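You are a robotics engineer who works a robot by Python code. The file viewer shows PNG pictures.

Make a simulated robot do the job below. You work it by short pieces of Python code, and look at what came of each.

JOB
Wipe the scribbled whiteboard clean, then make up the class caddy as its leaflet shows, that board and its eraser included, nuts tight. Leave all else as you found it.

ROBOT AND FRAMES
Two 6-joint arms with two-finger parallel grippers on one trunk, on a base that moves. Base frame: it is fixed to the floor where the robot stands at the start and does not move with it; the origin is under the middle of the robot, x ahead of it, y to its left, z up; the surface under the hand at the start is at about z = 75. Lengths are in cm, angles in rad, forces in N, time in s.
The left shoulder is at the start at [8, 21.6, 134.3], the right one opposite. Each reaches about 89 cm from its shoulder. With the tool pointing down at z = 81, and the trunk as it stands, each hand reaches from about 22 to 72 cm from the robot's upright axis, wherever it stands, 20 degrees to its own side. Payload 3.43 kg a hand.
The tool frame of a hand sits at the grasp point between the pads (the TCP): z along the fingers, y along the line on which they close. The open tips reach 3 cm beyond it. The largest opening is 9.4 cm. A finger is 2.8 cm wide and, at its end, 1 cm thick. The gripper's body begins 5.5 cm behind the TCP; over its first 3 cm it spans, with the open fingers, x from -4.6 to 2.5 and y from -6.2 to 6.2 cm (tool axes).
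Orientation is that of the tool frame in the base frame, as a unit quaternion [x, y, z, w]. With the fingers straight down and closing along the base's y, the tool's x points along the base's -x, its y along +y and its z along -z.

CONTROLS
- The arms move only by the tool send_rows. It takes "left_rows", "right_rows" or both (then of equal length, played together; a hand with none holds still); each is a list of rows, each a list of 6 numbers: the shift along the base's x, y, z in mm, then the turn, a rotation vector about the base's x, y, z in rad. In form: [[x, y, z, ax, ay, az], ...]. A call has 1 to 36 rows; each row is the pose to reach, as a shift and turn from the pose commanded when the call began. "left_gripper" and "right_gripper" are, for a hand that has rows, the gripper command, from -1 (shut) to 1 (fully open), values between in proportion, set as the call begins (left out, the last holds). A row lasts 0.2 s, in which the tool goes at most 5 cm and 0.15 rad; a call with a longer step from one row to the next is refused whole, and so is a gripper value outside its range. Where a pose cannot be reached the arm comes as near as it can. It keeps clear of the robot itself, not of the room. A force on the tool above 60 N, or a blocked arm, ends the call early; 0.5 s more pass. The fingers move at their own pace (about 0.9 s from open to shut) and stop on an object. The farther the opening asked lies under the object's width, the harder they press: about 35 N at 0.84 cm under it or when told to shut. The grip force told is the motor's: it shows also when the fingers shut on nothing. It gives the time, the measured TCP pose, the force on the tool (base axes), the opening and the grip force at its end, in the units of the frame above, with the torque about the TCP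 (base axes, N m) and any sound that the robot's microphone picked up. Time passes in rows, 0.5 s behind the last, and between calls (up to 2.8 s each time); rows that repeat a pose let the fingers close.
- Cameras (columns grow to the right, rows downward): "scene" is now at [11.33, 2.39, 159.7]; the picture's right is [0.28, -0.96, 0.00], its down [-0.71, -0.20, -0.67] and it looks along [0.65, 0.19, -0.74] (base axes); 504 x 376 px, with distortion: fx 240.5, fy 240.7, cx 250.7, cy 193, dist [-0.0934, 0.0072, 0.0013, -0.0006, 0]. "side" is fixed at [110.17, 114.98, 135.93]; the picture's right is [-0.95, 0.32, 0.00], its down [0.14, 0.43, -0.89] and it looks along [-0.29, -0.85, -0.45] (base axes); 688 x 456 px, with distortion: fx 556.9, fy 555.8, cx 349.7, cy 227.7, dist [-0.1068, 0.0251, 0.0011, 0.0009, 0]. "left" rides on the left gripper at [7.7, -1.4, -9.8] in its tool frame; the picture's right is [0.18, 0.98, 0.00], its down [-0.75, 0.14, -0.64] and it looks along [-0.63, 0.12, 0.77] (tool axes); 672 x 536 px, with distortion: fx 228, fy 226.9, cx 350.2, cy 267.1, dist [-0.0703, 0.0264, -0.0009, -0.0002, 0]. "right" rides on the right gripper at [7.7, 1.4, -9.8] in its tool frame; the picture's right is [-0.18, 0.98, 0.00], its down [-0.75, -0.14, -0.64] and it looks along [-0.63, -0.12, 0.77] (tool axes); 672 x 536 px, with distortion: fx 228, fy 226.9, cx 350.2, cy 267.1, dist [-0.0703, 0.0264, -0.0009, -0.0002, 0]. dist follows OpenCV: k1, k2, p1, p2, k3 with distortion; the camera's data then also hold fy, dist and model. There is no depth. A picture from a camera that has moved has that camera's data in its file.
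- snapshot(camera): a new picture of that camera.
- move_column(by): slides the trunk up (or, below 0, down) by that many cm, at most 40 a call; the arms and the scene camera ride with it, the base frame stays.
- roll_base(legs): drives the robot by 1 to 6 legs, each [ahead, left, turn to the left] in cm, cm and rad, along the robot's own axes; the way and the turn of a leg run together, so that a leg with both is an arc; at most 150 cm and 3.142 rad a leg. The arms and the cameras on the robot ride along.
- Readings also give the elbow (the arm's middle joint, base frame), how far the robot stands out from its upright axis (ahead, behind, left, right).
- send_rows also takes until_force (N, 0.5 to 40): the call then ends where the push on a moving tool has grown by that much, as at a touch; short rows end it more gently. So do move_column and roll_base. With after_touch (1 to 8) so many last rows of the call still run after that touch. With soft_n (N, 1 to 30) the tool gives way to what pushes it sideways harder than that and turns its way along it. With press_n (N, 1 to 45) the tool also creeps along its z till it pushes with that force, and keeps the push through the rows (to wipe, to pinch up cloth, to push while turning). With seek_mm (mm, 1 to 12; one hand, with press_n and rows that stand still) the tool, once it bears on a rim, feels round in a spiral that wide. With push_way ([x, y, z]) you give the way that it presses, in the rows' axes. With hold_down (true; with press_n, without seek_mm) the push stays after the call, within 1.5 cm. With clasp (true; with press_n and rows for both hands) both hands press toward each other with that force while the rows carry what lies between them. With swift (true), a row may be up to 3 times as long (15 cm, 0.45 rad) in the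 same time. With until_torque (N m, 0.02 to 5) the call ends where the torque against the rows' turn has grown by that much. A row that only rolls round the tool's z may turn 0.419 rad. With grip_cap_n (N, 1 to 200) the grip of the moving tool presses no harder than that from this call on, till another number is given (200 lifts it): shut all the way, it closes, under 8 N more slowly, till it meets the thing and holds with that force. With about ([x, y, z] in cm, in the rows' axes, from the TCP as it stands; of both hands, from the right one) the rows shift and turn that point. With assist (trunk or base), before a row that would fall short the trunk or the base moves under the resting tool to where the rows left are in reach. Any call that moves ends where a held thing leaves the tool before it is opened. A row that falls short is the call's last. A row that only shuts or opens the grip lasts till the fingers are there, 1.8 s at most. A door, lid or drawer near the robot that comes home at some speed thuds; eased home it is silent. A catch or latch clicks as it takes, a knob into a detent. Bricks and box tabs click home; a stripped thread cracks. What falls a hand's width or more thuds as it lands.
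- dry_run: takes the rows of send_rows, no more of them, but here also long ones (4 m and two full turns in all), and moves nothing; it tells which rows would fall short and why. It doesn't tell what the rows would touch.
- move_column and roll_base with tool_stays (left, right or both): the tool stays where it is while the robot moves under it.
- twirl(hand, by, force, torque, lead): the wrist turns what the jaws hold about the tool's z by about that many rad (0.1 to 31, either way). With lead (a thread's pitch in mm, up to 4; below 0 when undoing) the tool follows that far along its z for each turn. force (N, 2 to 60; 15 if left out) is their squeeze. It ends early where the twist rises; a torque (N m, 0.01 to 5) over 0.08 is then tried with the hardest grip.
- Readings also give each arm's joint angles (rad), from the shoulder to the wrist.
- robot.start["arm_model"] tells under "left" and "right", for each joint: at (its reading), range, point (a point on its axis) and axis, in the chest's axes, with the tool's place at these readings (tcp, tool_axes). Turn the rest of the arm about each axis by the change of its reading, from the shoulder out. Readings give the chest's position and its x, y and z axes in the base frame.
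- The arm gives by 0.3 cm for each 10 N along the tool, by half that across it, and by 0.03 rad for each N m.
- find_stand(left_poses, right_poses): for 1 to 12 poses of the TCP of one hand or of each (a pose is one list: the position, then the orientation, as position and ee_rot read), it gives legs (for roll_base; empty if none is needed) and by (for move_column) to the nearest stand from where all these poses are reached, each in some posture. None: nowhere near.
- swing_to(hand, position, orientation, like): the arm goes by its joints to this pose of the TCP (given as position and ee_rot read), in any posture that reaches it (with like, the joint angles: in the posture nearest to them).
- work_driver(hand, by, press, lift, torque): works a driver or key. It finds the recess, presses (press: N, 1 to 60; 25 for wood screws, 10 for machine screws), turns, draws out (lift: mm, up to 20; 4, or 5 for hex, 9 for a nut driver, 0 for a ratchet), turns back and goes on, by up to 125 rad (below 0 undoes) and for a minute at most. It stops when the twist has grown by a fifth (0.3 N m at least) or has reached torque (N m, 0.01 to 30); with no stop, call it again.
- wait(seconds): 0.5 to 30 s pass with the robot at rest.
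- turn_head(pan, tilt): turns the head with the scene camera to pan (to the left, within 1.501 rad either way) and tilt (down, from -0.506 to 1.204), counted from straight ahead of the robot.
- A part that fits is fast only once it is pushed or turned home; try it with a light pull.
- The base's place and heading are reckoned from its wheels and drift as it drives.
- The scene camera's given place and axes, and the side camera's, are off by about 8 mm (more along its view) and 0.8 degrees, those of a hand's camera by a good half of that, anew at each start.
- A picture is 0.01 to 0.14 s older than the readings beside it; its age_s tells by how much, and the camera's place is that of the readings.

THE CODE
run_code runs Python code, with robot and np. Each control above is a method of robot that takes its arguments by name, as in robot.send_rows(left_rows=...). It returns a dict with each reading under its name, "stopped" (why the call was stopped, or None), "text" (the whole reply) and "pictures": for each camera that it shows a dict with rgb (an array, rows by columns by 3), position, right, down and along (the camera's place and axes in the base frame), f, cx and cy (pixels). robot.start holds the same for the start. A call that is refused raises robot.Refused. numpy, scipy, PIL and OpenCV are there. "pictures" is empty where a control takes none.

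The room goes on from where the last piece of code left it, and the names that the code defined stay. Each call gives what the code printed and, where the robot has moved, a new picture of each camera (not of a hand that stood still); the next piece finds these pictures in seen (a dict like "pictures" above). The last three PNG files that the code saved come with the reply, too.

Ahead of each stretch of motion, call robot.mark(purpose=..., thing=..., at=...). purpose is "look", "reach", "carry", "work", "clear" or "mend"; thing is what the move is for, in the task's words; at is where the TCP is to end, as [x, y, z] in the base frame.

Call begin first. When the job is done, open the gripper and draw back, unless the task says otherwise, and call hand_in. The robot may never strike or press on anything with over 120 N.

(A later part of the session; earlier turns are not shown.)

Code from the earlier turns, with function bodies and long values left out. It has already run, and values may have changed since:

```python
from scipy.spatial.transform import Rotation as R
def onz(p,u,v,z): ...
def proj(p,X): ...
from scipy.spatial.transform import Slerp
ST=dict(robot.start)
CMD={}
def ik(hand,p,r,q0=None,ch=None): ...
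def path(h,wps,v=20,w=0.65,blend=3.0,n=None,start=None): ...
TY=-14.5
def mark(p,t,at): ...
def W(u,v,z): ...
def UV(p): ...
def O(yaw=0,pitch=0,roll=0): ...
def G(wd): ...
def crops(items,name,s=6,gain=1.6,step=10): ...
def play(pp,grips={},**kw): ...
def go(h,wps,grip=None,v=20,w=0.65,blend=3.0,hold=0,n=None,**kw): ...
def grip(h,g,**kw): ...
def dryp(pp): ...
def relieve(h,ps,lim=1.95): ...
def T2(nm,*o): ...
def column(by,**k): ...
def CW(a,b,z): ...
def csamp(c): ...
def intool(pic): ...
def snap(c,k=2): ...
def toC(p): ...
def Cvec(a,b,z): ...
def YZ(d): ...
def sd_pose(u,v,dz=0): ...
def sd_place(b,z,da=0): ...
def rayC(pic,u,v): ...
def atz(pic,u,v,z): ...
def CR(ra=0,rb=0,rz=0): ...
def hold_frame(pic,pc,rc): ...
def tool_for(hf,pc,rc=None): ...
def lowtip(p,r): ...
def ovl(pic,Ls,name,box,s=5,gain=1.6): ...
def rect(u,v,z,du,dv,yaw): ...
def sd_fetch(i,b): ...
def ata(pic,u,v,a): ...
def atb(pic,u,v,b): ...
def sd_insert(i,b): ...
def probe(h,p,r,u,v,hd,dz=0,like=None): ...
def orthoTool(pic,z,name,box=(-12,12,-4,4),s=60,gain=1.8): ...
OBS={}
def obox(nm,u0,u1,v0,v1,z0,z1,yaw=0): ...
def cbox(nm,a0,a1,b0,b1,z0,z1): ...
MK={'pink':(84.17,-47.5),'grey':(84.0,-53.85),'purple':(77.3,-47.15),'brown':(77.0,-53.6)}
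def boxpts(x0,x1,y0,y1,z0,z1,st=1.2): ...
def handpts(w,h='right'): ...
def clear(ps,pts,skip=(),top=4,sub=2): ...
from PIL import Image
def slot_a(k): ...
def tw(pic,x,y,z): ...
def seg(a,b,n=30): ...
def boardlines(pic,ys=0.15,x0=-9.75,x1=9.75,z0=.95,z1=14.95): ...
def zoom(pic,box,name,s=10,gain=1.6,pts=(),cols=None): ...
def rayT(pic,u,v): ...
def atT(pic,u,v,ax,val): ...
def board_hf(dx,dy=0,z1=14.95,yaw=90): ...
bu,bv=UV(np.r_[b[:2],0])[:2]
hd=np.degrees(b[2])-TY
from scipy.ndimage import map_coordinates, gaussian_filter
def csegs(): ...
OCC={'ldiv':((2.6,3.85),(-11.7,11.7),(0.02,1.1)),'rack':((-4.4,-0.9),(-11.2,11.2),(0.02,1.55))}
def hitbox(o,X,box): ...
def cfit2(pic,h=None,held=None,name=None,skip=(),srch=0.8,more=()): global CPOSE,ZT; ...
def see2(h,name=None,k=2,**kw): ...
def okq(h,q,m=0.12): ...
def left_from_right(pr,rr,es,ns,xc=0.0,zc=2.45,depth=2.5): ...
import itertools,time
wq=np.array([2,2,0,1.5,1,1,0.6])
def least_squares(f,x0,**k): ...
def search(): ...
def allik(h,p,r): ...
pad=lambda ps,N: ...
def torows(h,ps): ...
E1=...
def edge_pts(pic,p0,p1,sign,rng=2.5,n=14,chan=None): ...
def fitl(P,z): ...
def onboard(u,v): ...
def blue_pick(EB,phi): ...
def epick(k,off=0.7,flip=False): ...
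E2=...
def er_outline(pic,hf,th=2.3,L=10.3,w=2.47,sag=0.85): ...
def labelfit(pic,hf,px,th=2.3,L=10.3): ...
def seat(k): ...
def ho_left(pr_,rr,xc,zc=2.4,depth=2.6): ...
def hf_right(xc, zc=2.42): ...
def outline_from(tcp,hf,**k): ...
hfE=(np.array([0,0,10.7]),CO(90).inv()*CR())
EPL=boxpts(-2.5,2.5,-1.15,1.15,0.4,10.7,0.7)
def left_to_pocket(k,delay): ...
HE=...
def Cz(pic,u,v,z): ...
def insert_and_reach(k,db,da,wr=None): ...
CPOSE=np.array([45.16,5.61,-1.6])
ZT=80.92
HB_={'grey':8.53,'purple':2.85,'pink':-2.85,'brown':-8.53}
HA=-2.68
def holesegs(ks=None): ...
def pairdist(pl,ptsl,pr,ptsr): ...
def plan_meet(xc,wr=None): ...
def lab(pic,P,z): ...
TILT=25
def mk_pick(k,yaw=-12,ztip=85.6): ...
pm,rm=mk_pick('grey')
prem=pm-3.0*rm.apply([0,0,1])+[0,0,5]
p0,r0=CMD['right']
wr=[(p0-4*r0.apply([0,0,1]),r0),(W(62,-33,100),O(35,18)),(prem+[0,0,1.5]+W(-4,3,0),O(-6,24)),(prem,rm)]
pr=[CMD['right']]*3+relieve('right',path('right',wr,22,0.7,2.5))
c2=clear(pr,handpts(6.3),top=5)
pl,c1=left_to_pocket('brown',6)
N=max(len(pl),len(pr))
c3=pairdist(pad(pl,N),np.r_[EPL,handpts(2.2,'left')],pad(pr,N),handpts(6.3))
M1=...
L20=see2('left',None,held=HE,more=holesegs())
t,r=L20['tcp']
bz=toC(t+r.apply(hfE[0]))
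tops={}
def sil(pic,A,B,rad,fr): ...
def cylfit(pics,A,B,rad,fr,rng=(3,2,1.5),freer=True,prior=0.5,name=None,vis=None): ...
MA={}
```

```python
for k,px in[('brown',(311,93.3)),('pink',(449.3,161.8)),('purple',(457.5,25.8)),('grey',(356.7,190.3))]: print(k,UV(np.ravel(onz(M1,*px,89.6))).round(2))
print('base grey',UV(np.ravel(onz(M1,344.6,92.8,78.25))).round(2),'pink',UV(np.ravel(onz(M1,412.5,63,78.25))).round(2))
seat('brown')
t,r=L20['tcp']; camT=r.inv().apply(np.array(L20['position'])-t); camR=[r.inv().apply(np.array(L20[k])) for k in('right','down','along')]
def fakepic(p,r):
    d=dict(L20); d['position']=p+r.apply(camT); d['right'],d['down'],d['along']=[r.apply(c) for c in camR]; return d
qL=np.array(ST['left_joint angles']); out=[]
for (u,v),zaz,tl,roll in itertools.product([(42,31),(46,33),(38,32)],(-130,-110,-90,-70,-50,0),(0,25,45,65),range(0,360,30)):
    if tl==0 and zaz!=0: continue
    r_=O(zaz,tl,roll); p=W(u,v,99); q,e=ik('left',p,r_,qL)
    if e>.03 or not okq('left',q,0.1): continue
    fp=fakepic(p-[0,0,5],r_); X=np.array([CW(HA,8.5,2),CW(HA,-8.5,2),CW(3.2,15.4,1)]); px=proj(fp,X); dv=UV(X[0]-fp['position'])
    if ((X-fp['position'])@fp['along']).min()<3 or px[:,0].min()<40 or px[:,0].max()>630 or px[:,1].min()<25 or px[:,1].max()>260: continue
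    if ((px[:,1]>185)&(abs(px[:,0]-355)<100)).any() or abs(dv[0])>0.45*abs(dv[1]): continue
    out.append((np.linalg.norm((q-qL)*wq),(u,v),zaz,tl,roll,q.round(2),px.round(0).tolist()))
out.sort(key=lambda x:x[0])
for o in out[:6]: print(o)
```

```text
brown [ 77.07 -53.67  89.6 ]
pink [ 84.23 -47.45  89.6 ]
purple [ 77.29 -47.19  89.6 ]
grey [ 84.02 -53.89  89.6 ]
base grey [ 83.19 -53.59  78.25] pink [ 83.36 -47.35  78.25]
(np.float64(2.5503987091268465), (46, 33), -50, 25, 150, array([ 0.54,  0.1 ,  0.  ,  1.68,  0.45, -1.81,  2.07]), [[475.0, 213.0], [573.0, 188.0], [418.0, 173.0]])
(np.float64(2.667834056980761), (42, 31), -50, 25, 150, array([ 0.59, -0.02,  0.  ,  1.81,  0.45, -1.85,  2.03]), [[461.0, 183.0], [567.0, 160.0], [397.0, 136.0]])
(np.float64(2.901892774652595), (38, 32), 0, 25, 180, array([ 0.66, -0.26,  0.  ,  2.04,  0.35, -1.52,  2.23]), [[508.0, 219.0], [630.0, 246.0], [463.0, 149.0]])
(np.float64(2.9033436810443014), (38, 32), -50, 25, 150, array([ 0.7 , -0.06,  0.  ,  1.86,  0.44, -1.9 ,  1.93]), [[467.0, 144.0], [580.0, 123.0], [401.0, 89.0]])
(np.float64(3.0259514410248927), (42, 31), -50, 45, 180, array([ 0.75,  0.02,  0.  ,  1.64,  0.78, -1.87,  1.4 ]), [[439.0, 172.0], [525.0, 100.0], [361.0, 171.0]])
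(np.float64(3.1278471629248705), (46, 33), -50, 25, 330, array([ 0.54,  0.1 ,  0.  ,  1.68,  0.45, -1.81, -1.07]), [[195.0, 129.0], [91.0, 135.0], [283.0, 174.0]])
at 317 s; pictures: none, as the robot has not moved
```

```python
MK={'brown':(77.07,-53.67),'pink':(84.22,-47.45),'purple':(77.3,-47.19),'grey':(84.01,-53.89)}
p0,r0=CMD['left']; park=(W(43,31.5,99),O(-50,25,150))
wl=[(p0+[0,0,5],r0),(p0*0.7+park[0]*0.3+[0,0,5.5],Slerp([0,1],R.concatenate([r0,park[1]]))(0.25)),park]
pl=[CMD['left']]*3+relieve('left',path('left',wl,20,0.65,2.5)); c=clear(pl[6:],handpts(3.8,'left'))
pm,rm=mk_pick('grey')
if c>1.2 and dryp({'left':pl}):
    mark('clear','brown eraser',park[0])
    r=play({'left':pl,'right':[CMD['right']]*len(pl)},{'left':G(3.8),'right':G(3.4)})
    mark('reach','grey marker',pm)
    column(-5)
    M2=snap('right',2); L21=see2('left','a.png',more=holesegs())
    crops([(M2,300,100,420,260)],'b.png',s=6,gain=1.8)
```

```text
clear [('s_plain', (2.33, 0)), ('s_purple', (4.27, 0)), ('p_pink', (5.01, 0)), ('p_purple', (5.17, 0))]
dry 17 every row is in reach
left t 321.1 uvz [42.83 31.53 98.99] F [ 0.4 -0.5 -0.7] T [ 0.01 -0.02  0.01] w 3.79 g 0.1 q [ 0.57  0.01  0.    1.79  0.44 -1.84  2.05] chest z 150.37 stop None
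right t 321.1 uvz [ 82.15 -53.6   96.15] F [-1.2  0.3 -0.1] T [0.03 0.01 0.03] w 3.44 g 0.1 q [ 0.7   0.5   0.    1.    0.11 -1.08 -0.24] chest z 150.37 stop None
left t 322.3 uvz [43.02 31.52 94.04] F [ 0.3  0.3 -0.2] T [-0.03  0.01  0.  ] w 3.79 g 0.1 q [ 0.57  0.01  0.    1.78  0.44 -1.84  2.05] chest z 145.47 stop None
right t 322.3 uvz [ 82.15 -53.71  91.22] F [-0.3  0.1  0.2] T [ 0.02  0.04 -0.01] w 3.44 g 0.1 q [ 0.7   0.5   0.    1.    0.11 -1.07 -0.24] chest z 145.47 stop None
caddy [45.17  5.53 -1.6 ] 80.86 moved [-0.01 -0.17 -0.02 -0.12] n 334 of 367 med 0.25 sd [0.004 0.015 0.026 0.012]
tcp in caddy [-2.9  25.92 13.16] rot [-26.62  22.97 158.35]
at 322 s; pictures: scene, right, left, side, a.png, b.png
```

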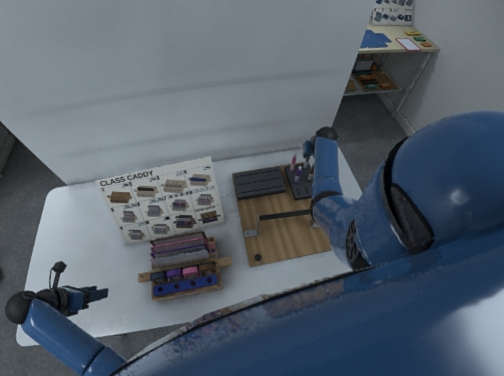

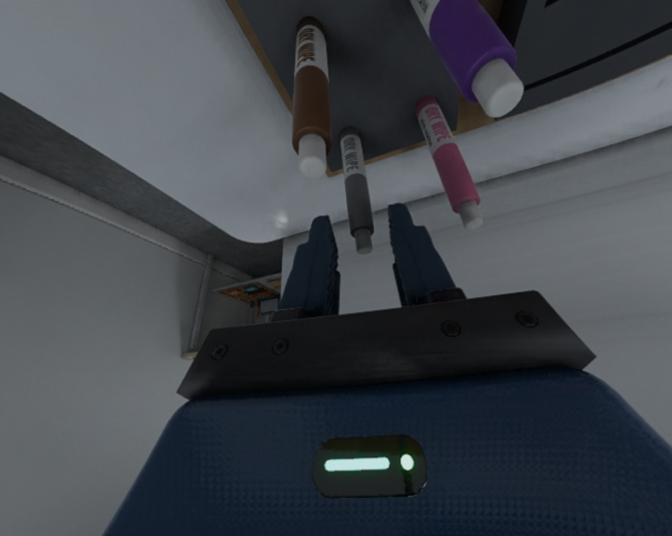

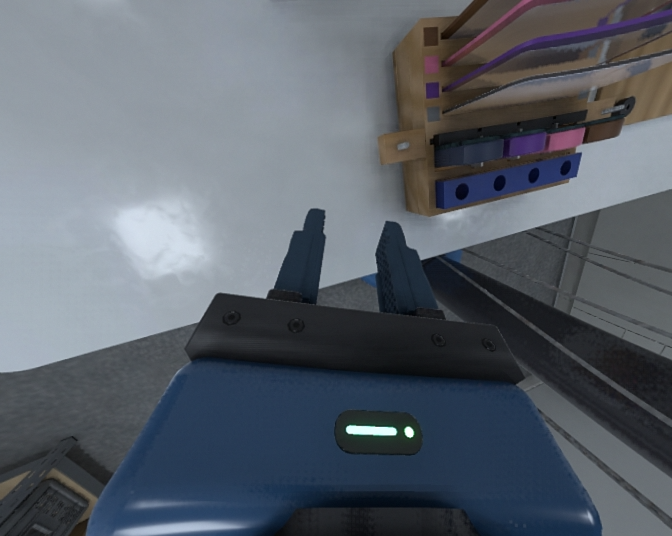

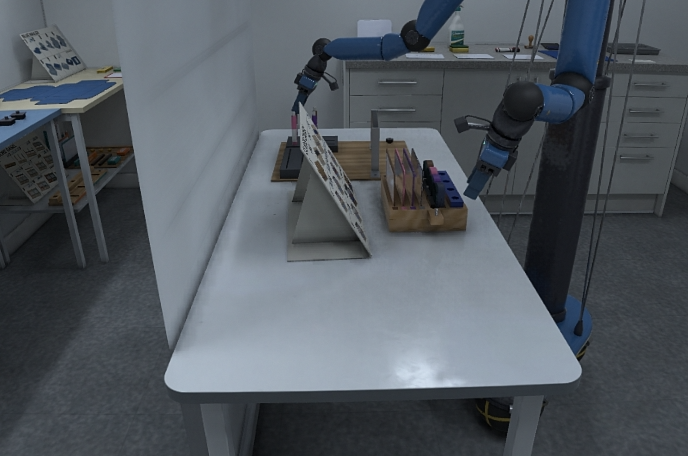

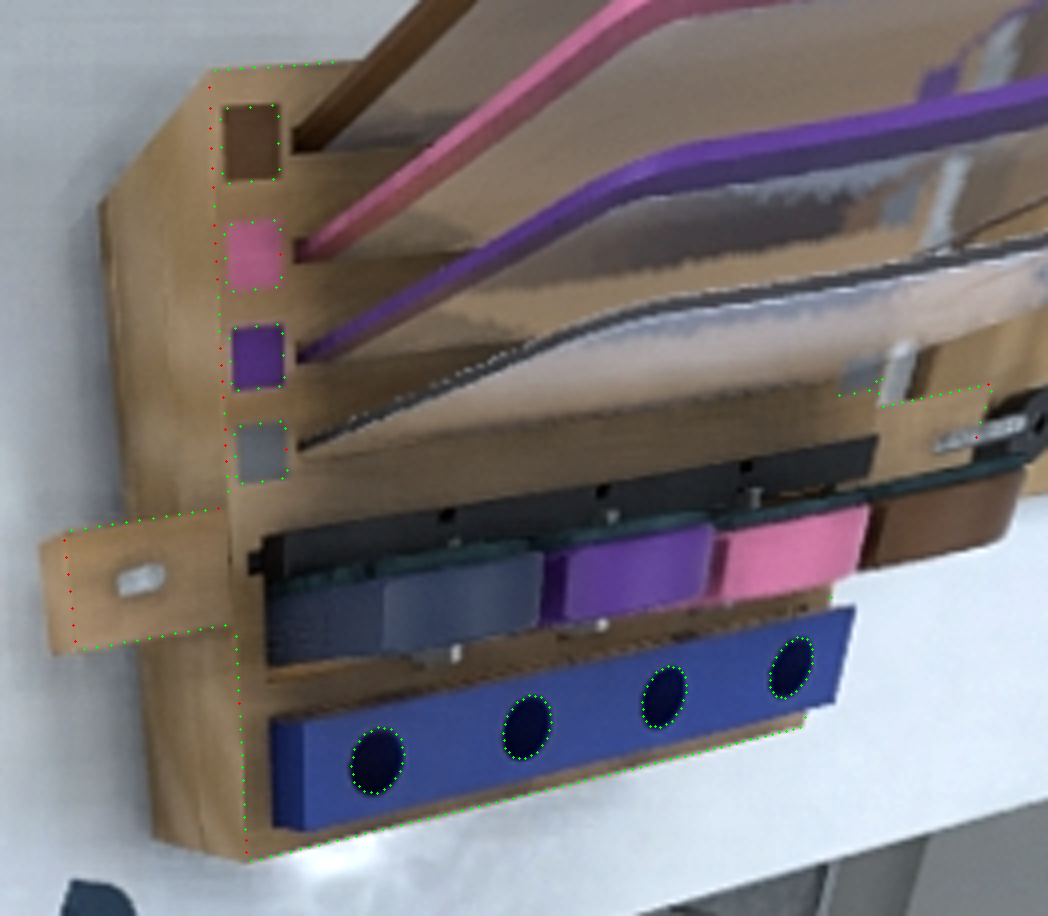

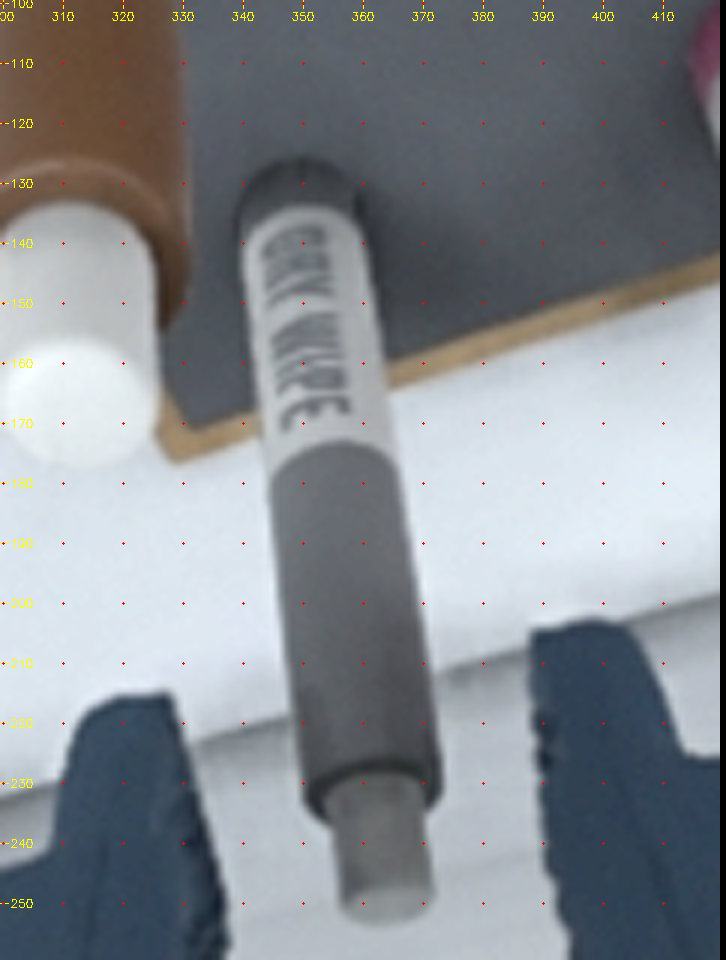

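```python
T2('grey top',(M1,356.7,190.3),(M2,364.2,250.2)); T2('brown top',(M1,311,93.3),(M2,313,166.7))
print(UV(np.ravel(onz(M2,364.2,250.2,89.6))).round(2),UV(np.ravel(onz(M2,348.7,125.7,78.25))).round(2))
pm,rm=mk_pick('grey')
r=go('right',[(pm,rm)],v=8)
M3=snap('right',2)
r=grip('right',-1)
M4=snap('right',2)
crops([(M3,310,100,410,290),(M4,310,100,410,290)],'b.png',s=5,gain=1.8)
```

```text
grey top [ 84.02 -53.92  89.59] [0.03 0.03]
brown top [ 77.09 -53.66  89.58] [0.01 0.01]
[ 84.   -53.94  89.6 ] [ 83.19 -53.64  78.25]
right t 323.5 uvz [ 83.31 -53.76  88.51] F [-0.6  0.2 -0.6] T [-0.01 -0.01  0.01] w 3.44 g 0.0 q [ 0.7   0.59  0.    0.76  0.1  -0.93 -0.24] chest z 145.47 stop None
right t 324.2 uvz [ 83.33 -53.76  88.49] F [-0.8 -0.2 -0.5] T [ 0.01 -0.02  0.  ] w 1.5 g 34.8 q [ 0.7   0.6   0.    0.76  0.1  -0.93 -0.24] chest z 145.47 stop None
at 324 s; pictures: scene, right, side, b.png
```

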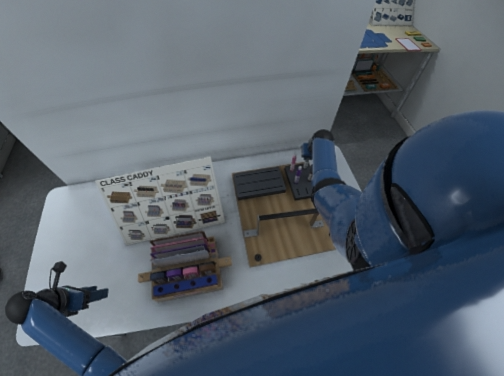

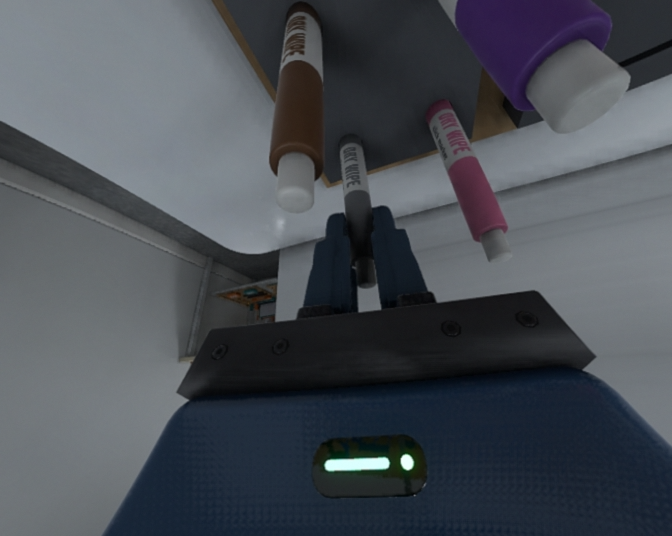

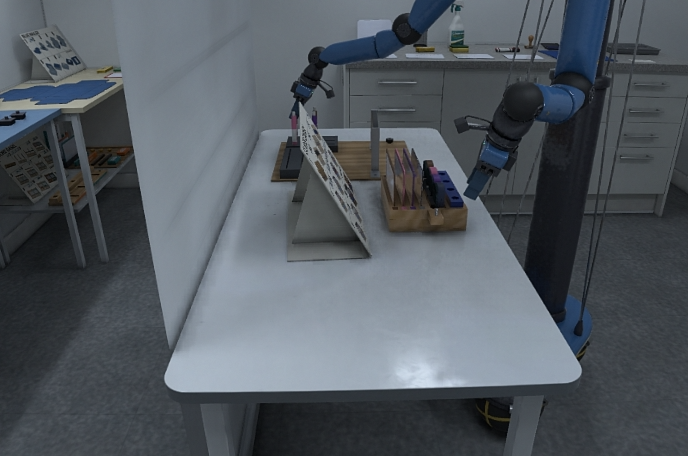

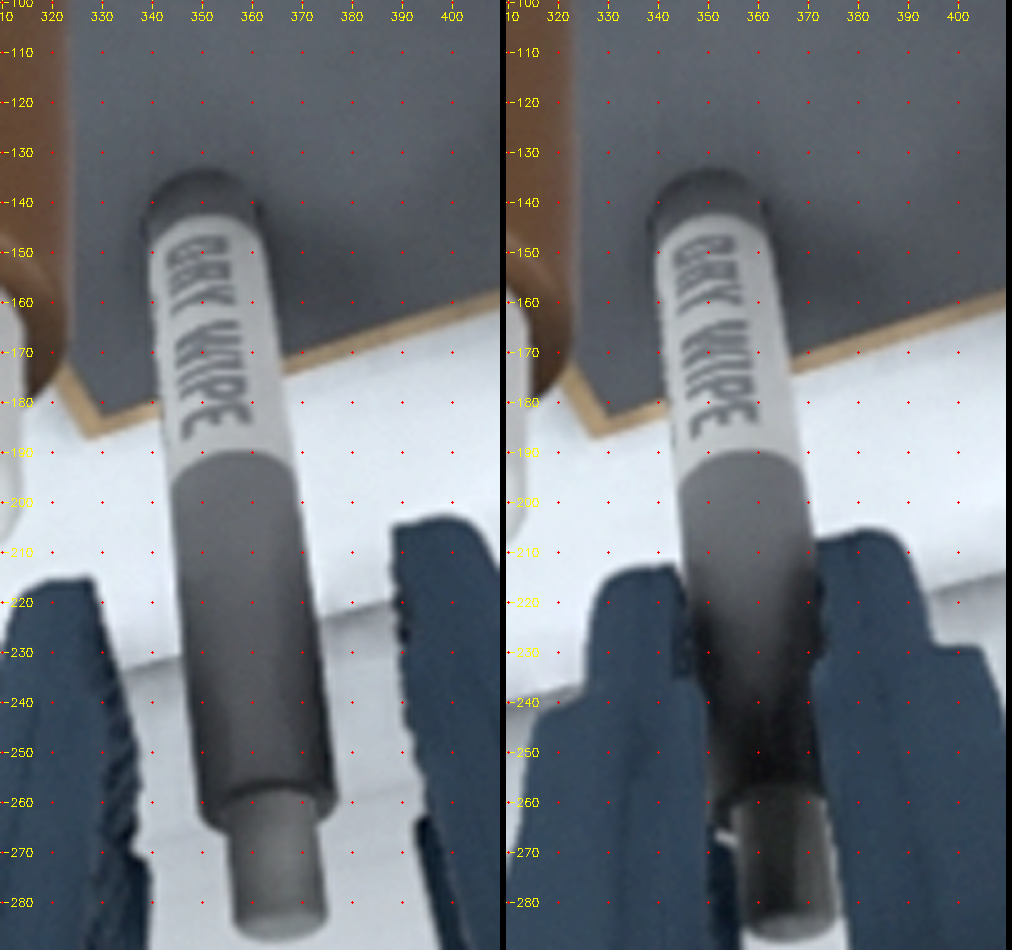

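```python
def mk_hf(pic,k,yaw=-12):
    t,r=pic['tcp']; return (r.inv().apply(W(*MK[k],75.75)-t),r.inv()*R.from_rotvec([0,0,np.radians(TY+yaw)]))
def mk_pts(hf): return hf[0]+hf[1].apply(boxpts(-.8,.8,-.8,.8,0,13.85,0.8))
def mk_carry(k,hf,hz=2.5):
    p0,r0=CMD['right']; hov=tool_for(hf,(HA,HB_[k],hz)); up=hov[0].copy(); up[2]=104.3
    dirv=(up-p0); dirv[2]=0; dirv/=np.linalg.norm(dirv)
    wps=[(p0+[0,0,7],r0),(np.r_[(p0+3.0*dirv)[:2],104.5],r0),(up-7*dirv+[0,0,0.4],hov[1]),(up+[0,0,-3],hov[1]),hov]
    ps=relieve('right',path('right',wps,24,0.7,2.5))
    c1=clear(ps[3:-2],mk_pts(hf),skip=('m_'+k,)); c2=clear(ps,handpts(1.6),skip=('m_'+k,)); return ps,min(c1,c2)
MK['grey']=(84.01,-53.9); hfM=mk_hf(M4,'grey'); hfM[0][1]=0; print(hfM[0])
ps,c=mk_carry('grey',hfM); print(len(ps))
if c>1.2 and dryp({'right':ps}):
    mark('carry','grey marker',tool_for(hfM,(HA,HB_['grey'],-5))[0])
    r=play({'right':ps}); del OBS['m_grey']
    M5=snap('right',2); L22=snap('left',2)
    Image.fromarray(M5['rgb'].astype(np.uint8)).resize((1344,1072),Image.LANCZOS).save('c.png')
```

```text
[ 4.698  0.    11.747]
clear [('s_pink', (1.96, 12)), ('m_pink', (1.97, 1)), ('s_purple', (2.03, 13)), ('s_plain', (2.03, 13))]
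clear [('m_pink', (2.87, 0)), ('m_brown', (3.18, 0)), ('m_purple', (4.17, 0)), ('p_blue', (7.38, 22))]
23
dry 23 right hand would fall short: row 20, 21, 22, 23 (row 20: the arm would meet the robot's body; short by 4.4 cm and 0.0 rad; no clear posture reaches the last pose from here; it does with the base -7.1 cm ahead and 7.1 to the left; it does with the tool turned by [0.14, 0.506, 0.0] rad about the base axes; with assist the robot looks for a place from which the rows are in reach)
at 324 s; pictures: scene, side
```

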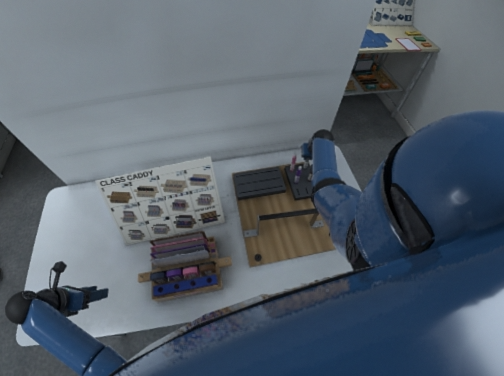

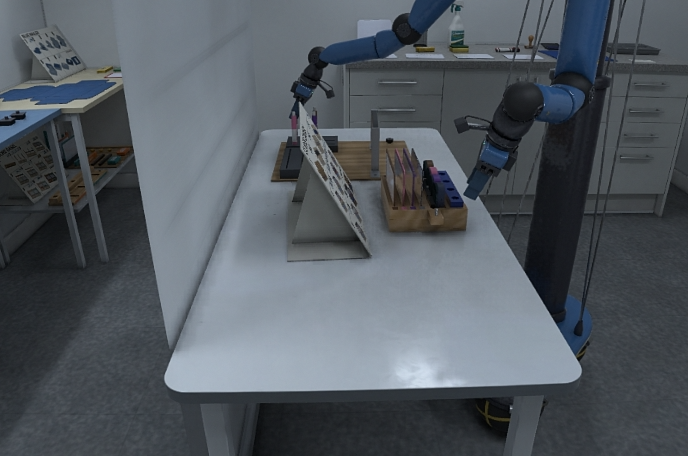

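```python
def mk_tool(hf,k,z,yaw,da=0,db=0): return tool_for(hf,(HA+da,HB_[k]+db,z),CR(0,0,0)*R.from_rotvec([0,0,np.radians(yaw)]))
for yaw in(20,35,50,65):
    for k in('grey','purple','pink','brown'):
        a=mk_tool(hfM,k,2.5,yaw); b=mk_tool(hfM,k,-5,yaw)
        ps=[(CMD['right'][0]+[0,0,15],CMD['right'][1]),(W(60,-20,104),O(yaw/2,25)),(a[0]+[0,0,8],a[1]),a,b]
        t=robot.dry_run(right_rows=torows('right',ps))['text']
        print(yaw,k,t[:110],ik('right',*b,np.array([-0.8,0,0,1.5,0.3,-1.1,0.5]))[0].round(2))
    clear([b],handpts(2.3),top=3)
```

```text
20 grey right hand would fall short: row 3, 4, 5 (row 3: the arm would meet the robot's body; short by 6.6 cm and 0.01 [-1.1   0.2   0.    1.38 -0.39 -1.37  1.1 ]
20 purple right hand would fall short: row 3, 4, 5 (row 3: the arm would meet the robot's body; short by 4.1 cm and 0.01 [-1.08  0.04  0.    1.58 -0.38 -1.4   1.06]
20 pink every row is in reach [-1.04 -0.12  0.    1.74 -0.37 -1.4   1.03]
20 brown every row is in reach [-1.   -0.27  0.    1.88 -0.36 -1.37  0.99]
clear [('p_brown', (0.33, 0)), ('p_pink', (1.86, 0)), ('rack', (2.67, 0))]
35 grey right hand would fall short: row 3, 4, 5 (row 3: the arm would meet the robot's body; short by 4.3 cm and 0.03 [-1.07  0.14  0.    1.45 -0.31 -1.29  0.81]
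35 purple right hand would fall short: row 3, 4 (row 3: the arm would meet the robot's body; short by 2.0 cm and 0.017 r [-1.03 -0.02  0.    1.64 -0.3  -1.31  0.77]
35 pink every row is in reach [-0.99 -0.17  0.    1.79 -0.29 -1.3   0.73]
35 brown every row is in reach [-0.93 -0.32  0.    1.92 -0.27 -1.26  0.67]
clear [('p_brown', (0.1, 0)), ('p_pink', (2.29, 0)), ('rack', (2.67, 0))]
50 grey right hand would fall short: row 3, 4, 5 (row 3: the arm would meet the robot's body; short by 1.3 cm and 0.01 [-1.02  0.1   0.    1.5  -0.2  -1.22  0.49]
50 purple every row is in reach [-0.98 -0.05  0.    1.68 -0.19 -1.23  0.44]
50 pink every row is in reach [-0.92 -0.2   0.    1.82 -0.16 -1.22  0.39]
50 brown every row is in reach [-0.84 -0.35  0.    1.94 -0.13 -1.18  0.3 ]
clear [('p_brown', (0.09, 0)), ('p_pink', (2.66, 0)), ('rack', (2.68, 0))]
65 grey every row is in reach [-0.96  0.08  0.    1.53 -0.07 -1.18  0.15]
65 purple every row is in reach [-0.91 -0.07  0.    1.7  -0.04 -1.2   0.09]
65 pink every row is in reach [-0.84 -0.22  0.    1.83 -0.01 -1.19  0.02]
65 brown every row is in reach [-0.73 -0.35  0.    1.94  0.04 -1.16 -0.1 ]
clear [('p_brown', (0.13, 0)), ('p_pink', (2.28, 0)), ('rack', (2.68, 0))]
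at 324 s; pictures: scene, side
```

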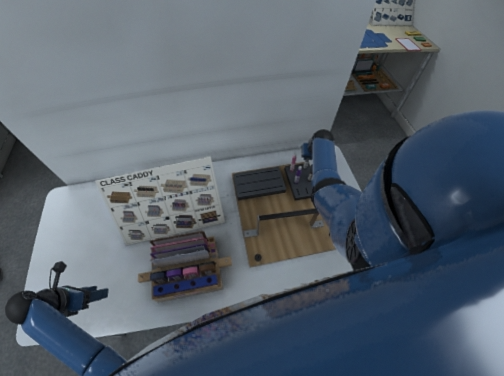

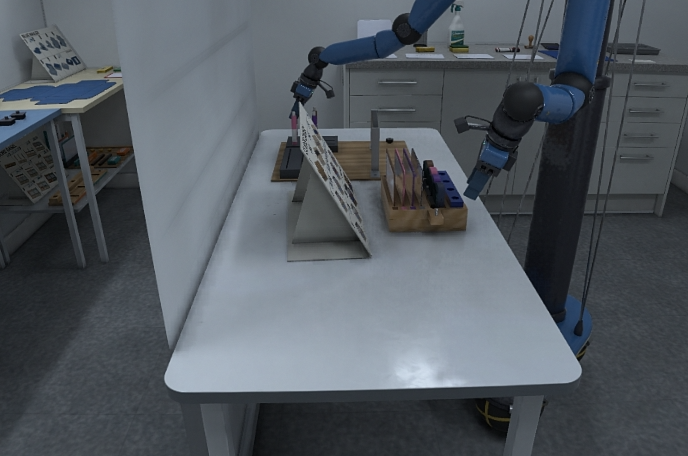

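```python
def mk_carry(k,hf,yaw,hz=2.5):
    p0,r0=CMD['right']; hov=mk_tool(hf,k,hz,yaw); up=hov[0].copy(); up[2]=104.3
    dirv=(up-p0); dirv[2]=0; dirv/=np.linalg.norm(dirv); sl_=Slerp([0,1],R.concatenate([r0,hov[1]]))
    wps=[(p0+[0,0,7],r0),(np.r_[(p0+3.0*dirv)[:2],104.5],sl_(0.1)),(up-6*dirv+[0,0,0.4]+Cvec(-1.5,0,0),sl_(0.93)),(up+[0,0,-4],hov[1]),hov]
    ps=relieve('right',path('right',wps,24,0.7,2.5))
    c1=clear(ps[3:-2],mk_pts(hf),skip=('m_'+k,)); c2=clear(ps,handpts(1.6),skip=('m_'+k,)); return ps,min(c1,c2)
ps,c=mk_carry('grey',hfM,75); print(len(ps))
if c>1.2 and dryp({'right':ps}):
    mark('carry','grey marker',mk_tool(hfM,'grey',-5,75)[0])
    r=play({'right':ps}); del OBS['m_grey']
    M5=snap('right',2); L22=snap('left',2)
    Image.fromarray(M5['rgb'].astype(np.uint8)).resize((1344,1072),Image.LANCZOS).save('c.png')
```

```text
clear [('m_pink', (1.83, 1)), ('s_purple', (2.02, 12)), ('s_plain', (2.02, 13)), ('s_pink', (2.15, 12))]
clear [('m_pink', (2.87, 0)), ('m_brown', (3.17, 0)), ('m_purple', (4.16, 0)), ('p_blue', (6.65, 22))]
23
dry 23 every row is in reach
right t 329.2 uvz [42.4  13.46 95.87] F [0.2 0.1 0.2] T [0.01 0.03 0.  ] w 1.49 g 35.2 q [-0.92  0.08  0.    1.76  0.03 -1.4  -0.08] chest z 145.47 stop None
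at 329 s; pictures: scene, right, side, c.png
```

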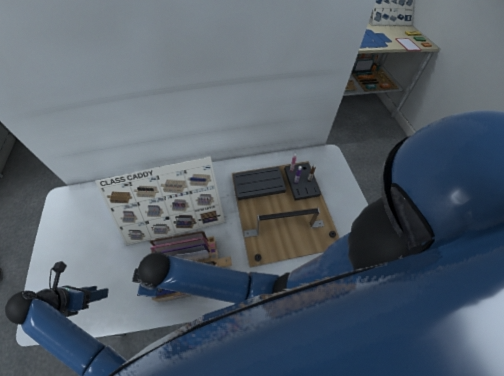

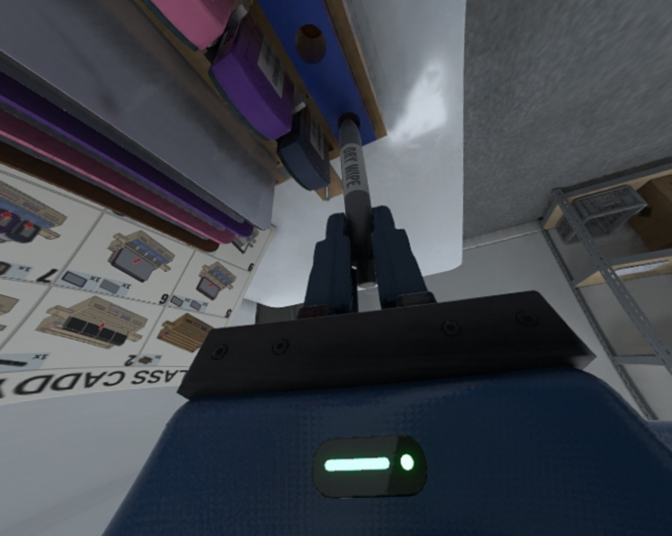

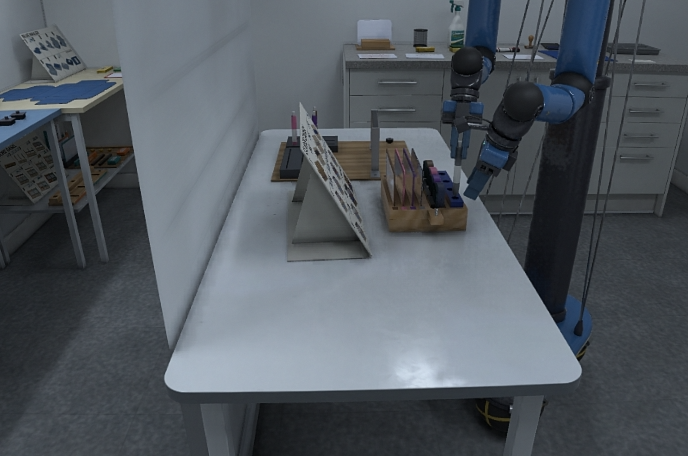

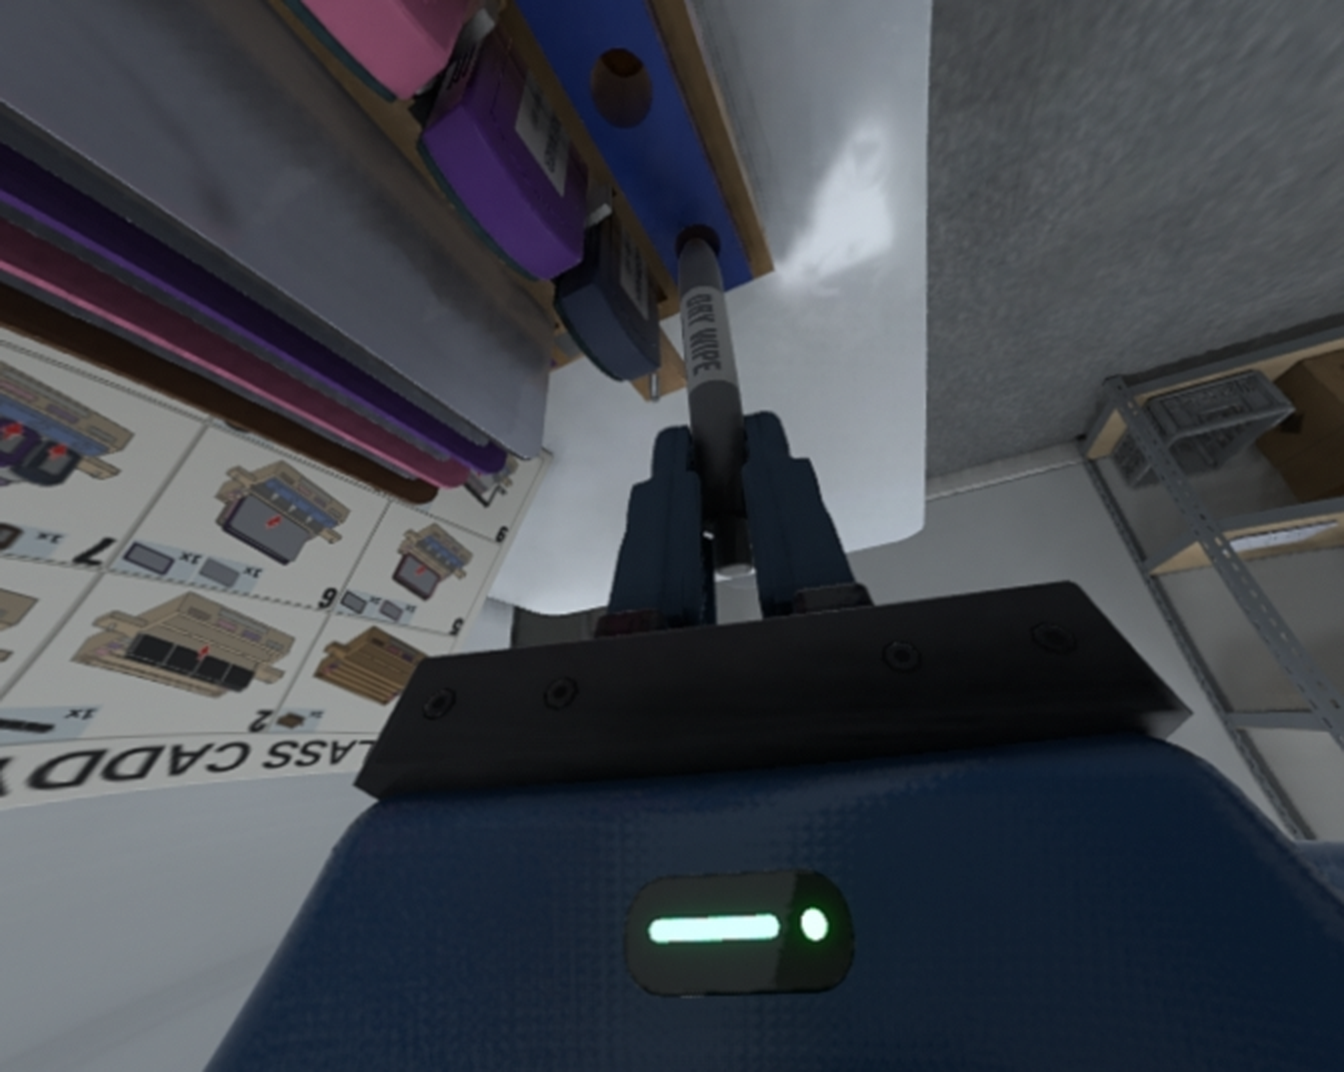

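```python
HM=[((-2.5,6),(-1,1),(-2,12.5))]
cfit2(M5,'right',HM,more=holesegs())
def circ(c,rad,n=24): th=np.linspace(0,2*np.pi,n,endpoint=False); return c+np.c_[rad*np.cos(th),rad*np.sin(th),0*th]
def mk_model(tcp,hf):
    t,r=tcp; return t+r.apply(hf[0]),t+r.apply(hf[0]+hf[1].apply([0,0,12.5]))
A,B=mk_model(M5['tcp'],hfM); print('nose',toC(A).round(2),'top',toC(B).round(2))
i1=zoom(M5,(315,95,385,215),None,8,2.2,pts=sil(M5,A,B,0.8,np.linspace(0,.7,25))+[circ(CW(HA,HB_['grey'],1.5),.955),[A]])
c0,z0=CPOSE.copy(),ZT; cfit2(L22,'left',more=holesegs(['purple','pink','brown'])); print(toC(A).round(2))
i2=zoom(L22,(440,125,580,245),None,8,2.2,pts=sil(L22,A,B,0.8,np.linspace(0,.7,25))+[circ(CW(HA,HB_['grey'],1.5),.955),[A]]); CPOSE,ZT=c0,z0
Image.fromarray(np.hstack([i1,i2])).save('a.png')
```

```text
caddy [45.23  5.94 -1.38] 80.96 moved [0.05 0.43 0.23 0.09] n 86 of 93 med 0.29 sd [0.014 0.024 0.104 0.049]
tcp in caddy [-2.98  7.51 14.97] rot [ 15.49 -21.78  73.42]
nose [-2.75  8.15  2.33] top [-2.75  8.12 14.83]
caddy [45.17  5.57 -1.71] 80.92 moved [-0.04 -0.4  -0.33 -0.03] n 238 of 331 med 0.31 sd [0.007 0.015 0.035 0.014]
tcp in caddy [-2.93 25.88 13.09] rot [-26.62  22.95 158.41]
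[-2.75  8.51  2.37]
at 329 s; pictures: a.png
```

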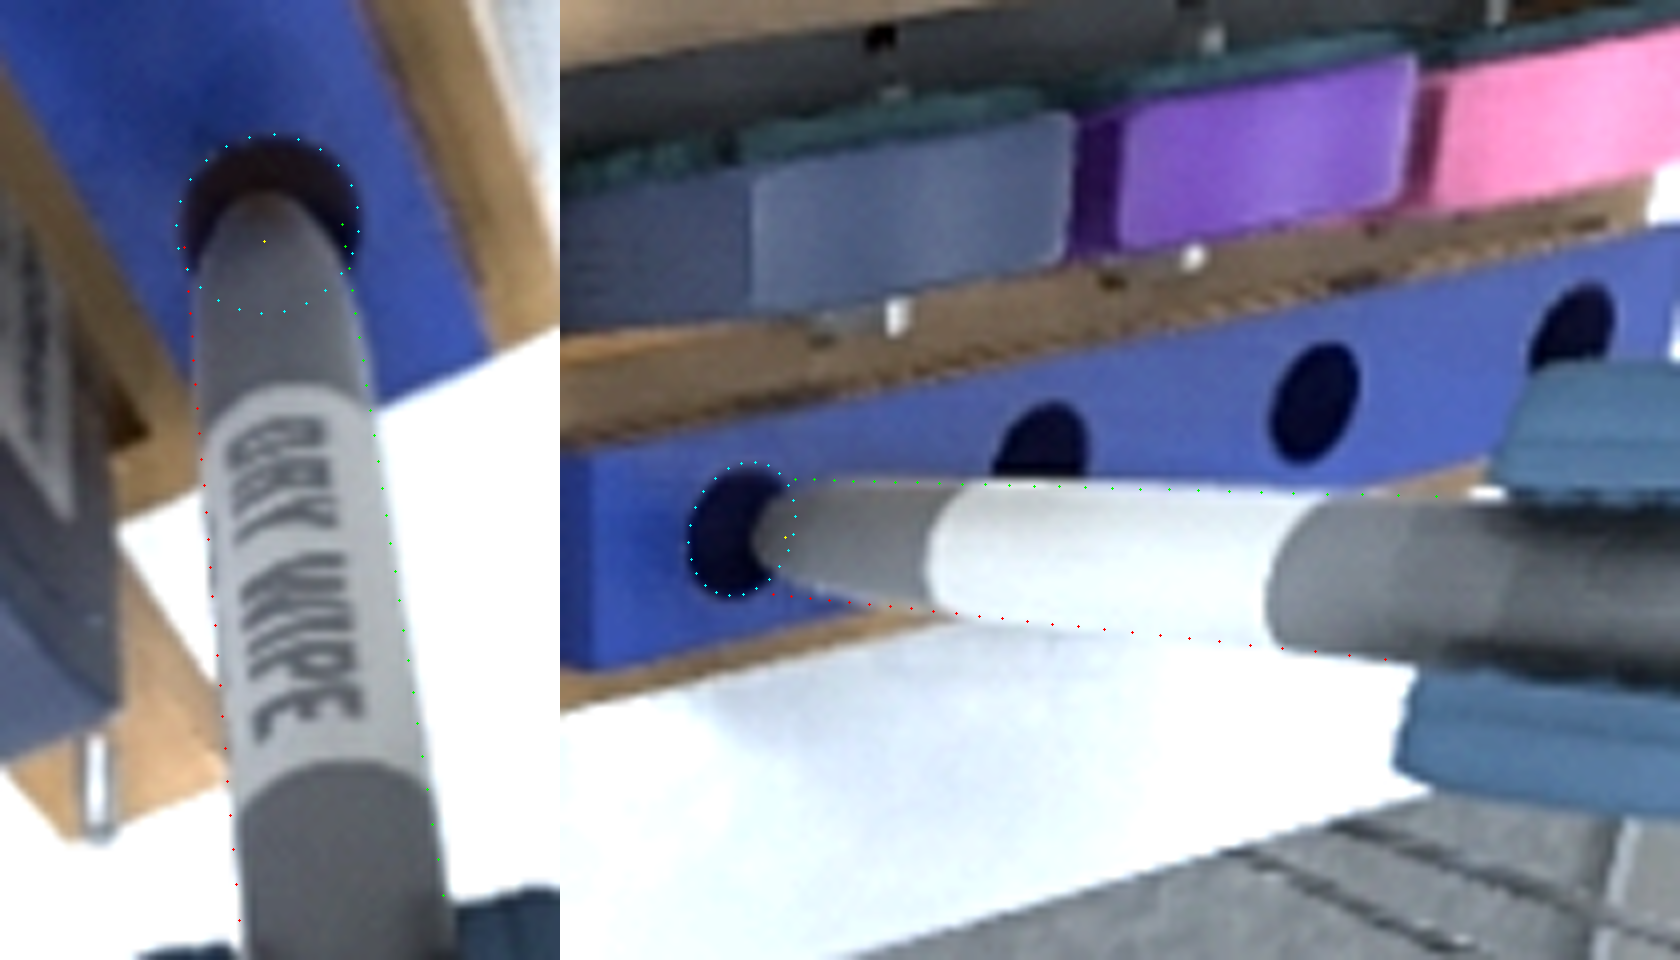

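```python
w1=mk_tool(hfM,'grey',1.9,75,0,-0.15); w2=mk_tool(hfM,'grey',-5.3,75,0,-0.15)
clear([w2],handpts(1.6))
r=go('right',[w1,w2],v=4,w=0.2,blend=0,until_force=4)
M6=snap('right',2); L23=snap('left',2)
A,B=mk_model(M6['tcp'],hfM); print('nose',toC(A).round(2),'top',toC(B).round(2))
i1=zoom(M6,(290,95,410,295),None,5,2.2); i2=zoom(L23,(420,100,620,300),None,5,2.0)
Image.fromarray(np.hstack([i1,i2])).save('a.png')
```

```text
clear [('p_blue', (0.69, 0)), ('p_purple', (1.66, 0)), ('rack', (2.47, 0)), ('div', (2.53, 0))]
right t 333.3 uvz [42.64 13.67 88.71] F [-0.3 -1.   0.8] T [-0.03 -0.02  0.01] w 1.49 g 34.9 q [-0.92  0.08  0.    1.53  0.04 -1.18 -0.1 ] chest z 145.46 stop stopped in row 12 (right hand): the force on the tool changed by as much as was asked; the commanded pose now lies on the row's line, as far along as the tool got
  | stopped in row 12 (right hand): the force on the tool changed by as much as was asked; the commanded pose now lies on the row's line, as far along as the tool got
nose [-2.71  8.45 -4.96] top [-2.71  8.4   7.54]
at 333 s; pictures: scene, right, side, a.png
```

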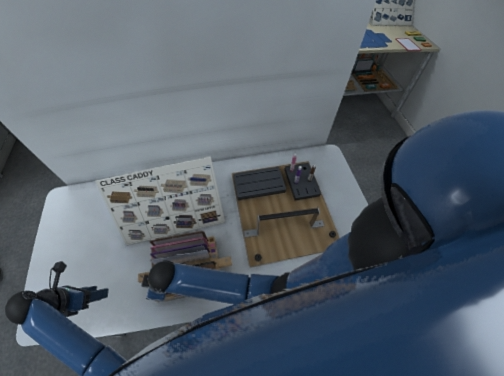

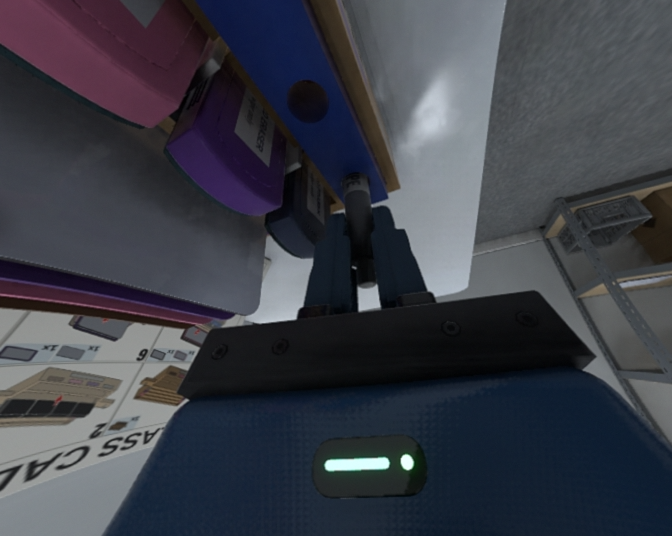

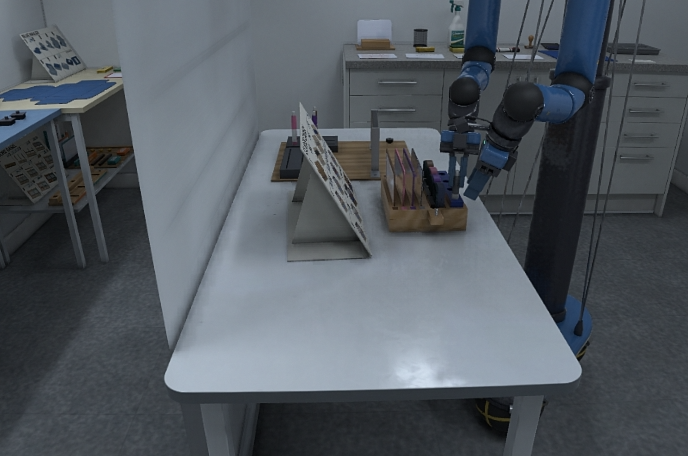

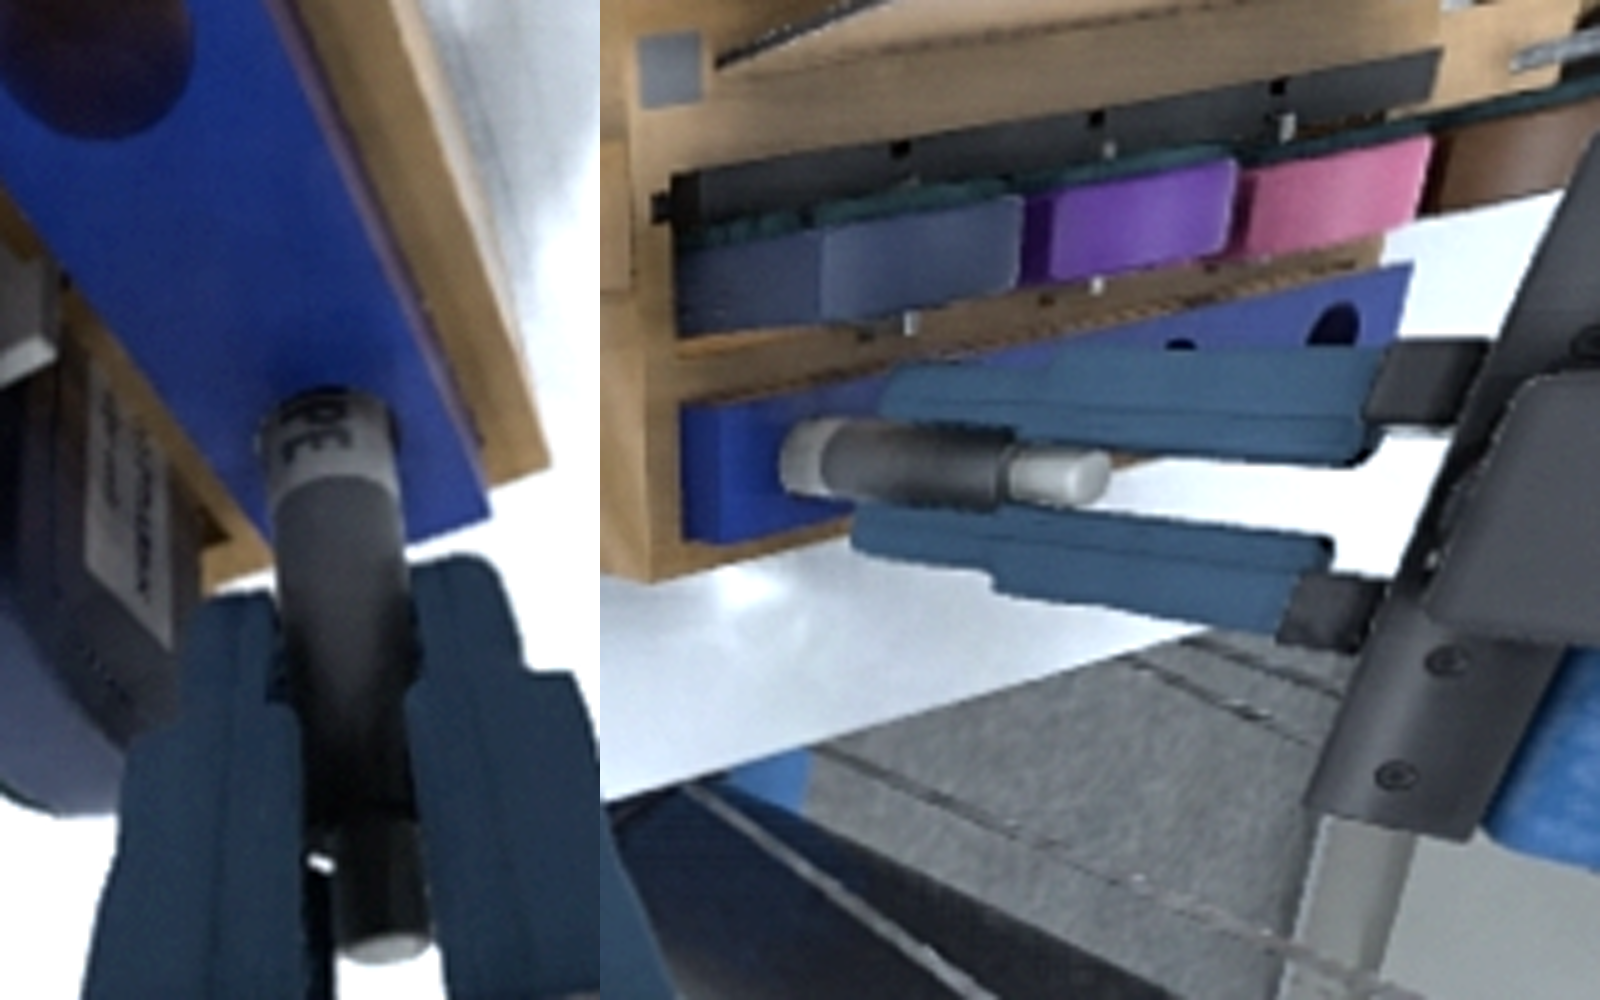

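```python
def mk_seat(k):
    cbox('k_'+k,HA-.9,HA+.9,HB_[k]-.9,HB_[k]+.9,1.5,8.95); OCC['k_'+k]=((HA-1.1,HA+1.1),(HB_[k]-1.1,HB_[k]+1.1),(1,9))
def mk_next(done,k):
    mk_seat(done); p0,r0=CMD['right']; pm,rm=mk_pick(k); pre=pm-3.5*rm.apply([0,0,1])+[0,0,1.0]; sl_=Slerp([0,1],R.concatenate([r0,rm]))
    s1=p0-3.0*r0.apply([0,0,1])+[0,0,3.5]; far=pre-4*rm.apply([0,0,1])+[0,0,1.5]
    wps=[(s1,r0),(np.r_[(s1*0.5+far*0.5)[:2],99],sl_(0.55)),(far,rm),(pre,rm)]
    ps=[CMD['right']]*3+relieve('right',path('right',wps,24,0.7,2.5))
    c=clear(ps[6:],handpts(2.7),skip=('m_'+k,)); c2=clear([(pm,rm)],handpts(2.7),skip=('m_'+k,))
    if min(c,c2)>1.0 and dryp({'right':ps}):
        mark('reach',k+' marker',pm); play({'right':ps},{'right':G(2.7)})
        pic=snap('right',2); A=W(*MK[k],78.25); B=W(*MK[k],88.3)
        zoom(pic,(300,90,420,270),'a.png',6,1.8,pts=sil(pic,A,B,0.8,np.linspace(0,1,25))+[circ(W(*MK[k],89.6),.55),circ(A,.8)]); return pic
CPOSE=np.array([45.2,5.75,-1.5]); ZT=80.96
M7=mk_next('grey','purple')
```

```text
clear [('s_plain', (3.16, 1)), ('m_brown', (3.2, 15)), ('s_purple', (3.74, 2)), ('s_pink', (4.59, 3))]
clear [('m_brown', (2.53, 0)), ('m_pink', (3.88, 0)), ('hbar', (6.58, 0)), ('block', (6.71, 0))]
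dry 22 every row is in reach
right t 338.6 uvz [ 75.29 -46.9   92.57] F [-0.9 -0.1 -0.2] T [ 0.01 -0.03  0.  ] w 2.72 g 0.1 q [ 0.63  0.22  0.    1.48  0.06 -1.26 -0.14] chest z 145.47 stop None
at 339 s; pictures: scene, right, side, a.png
```

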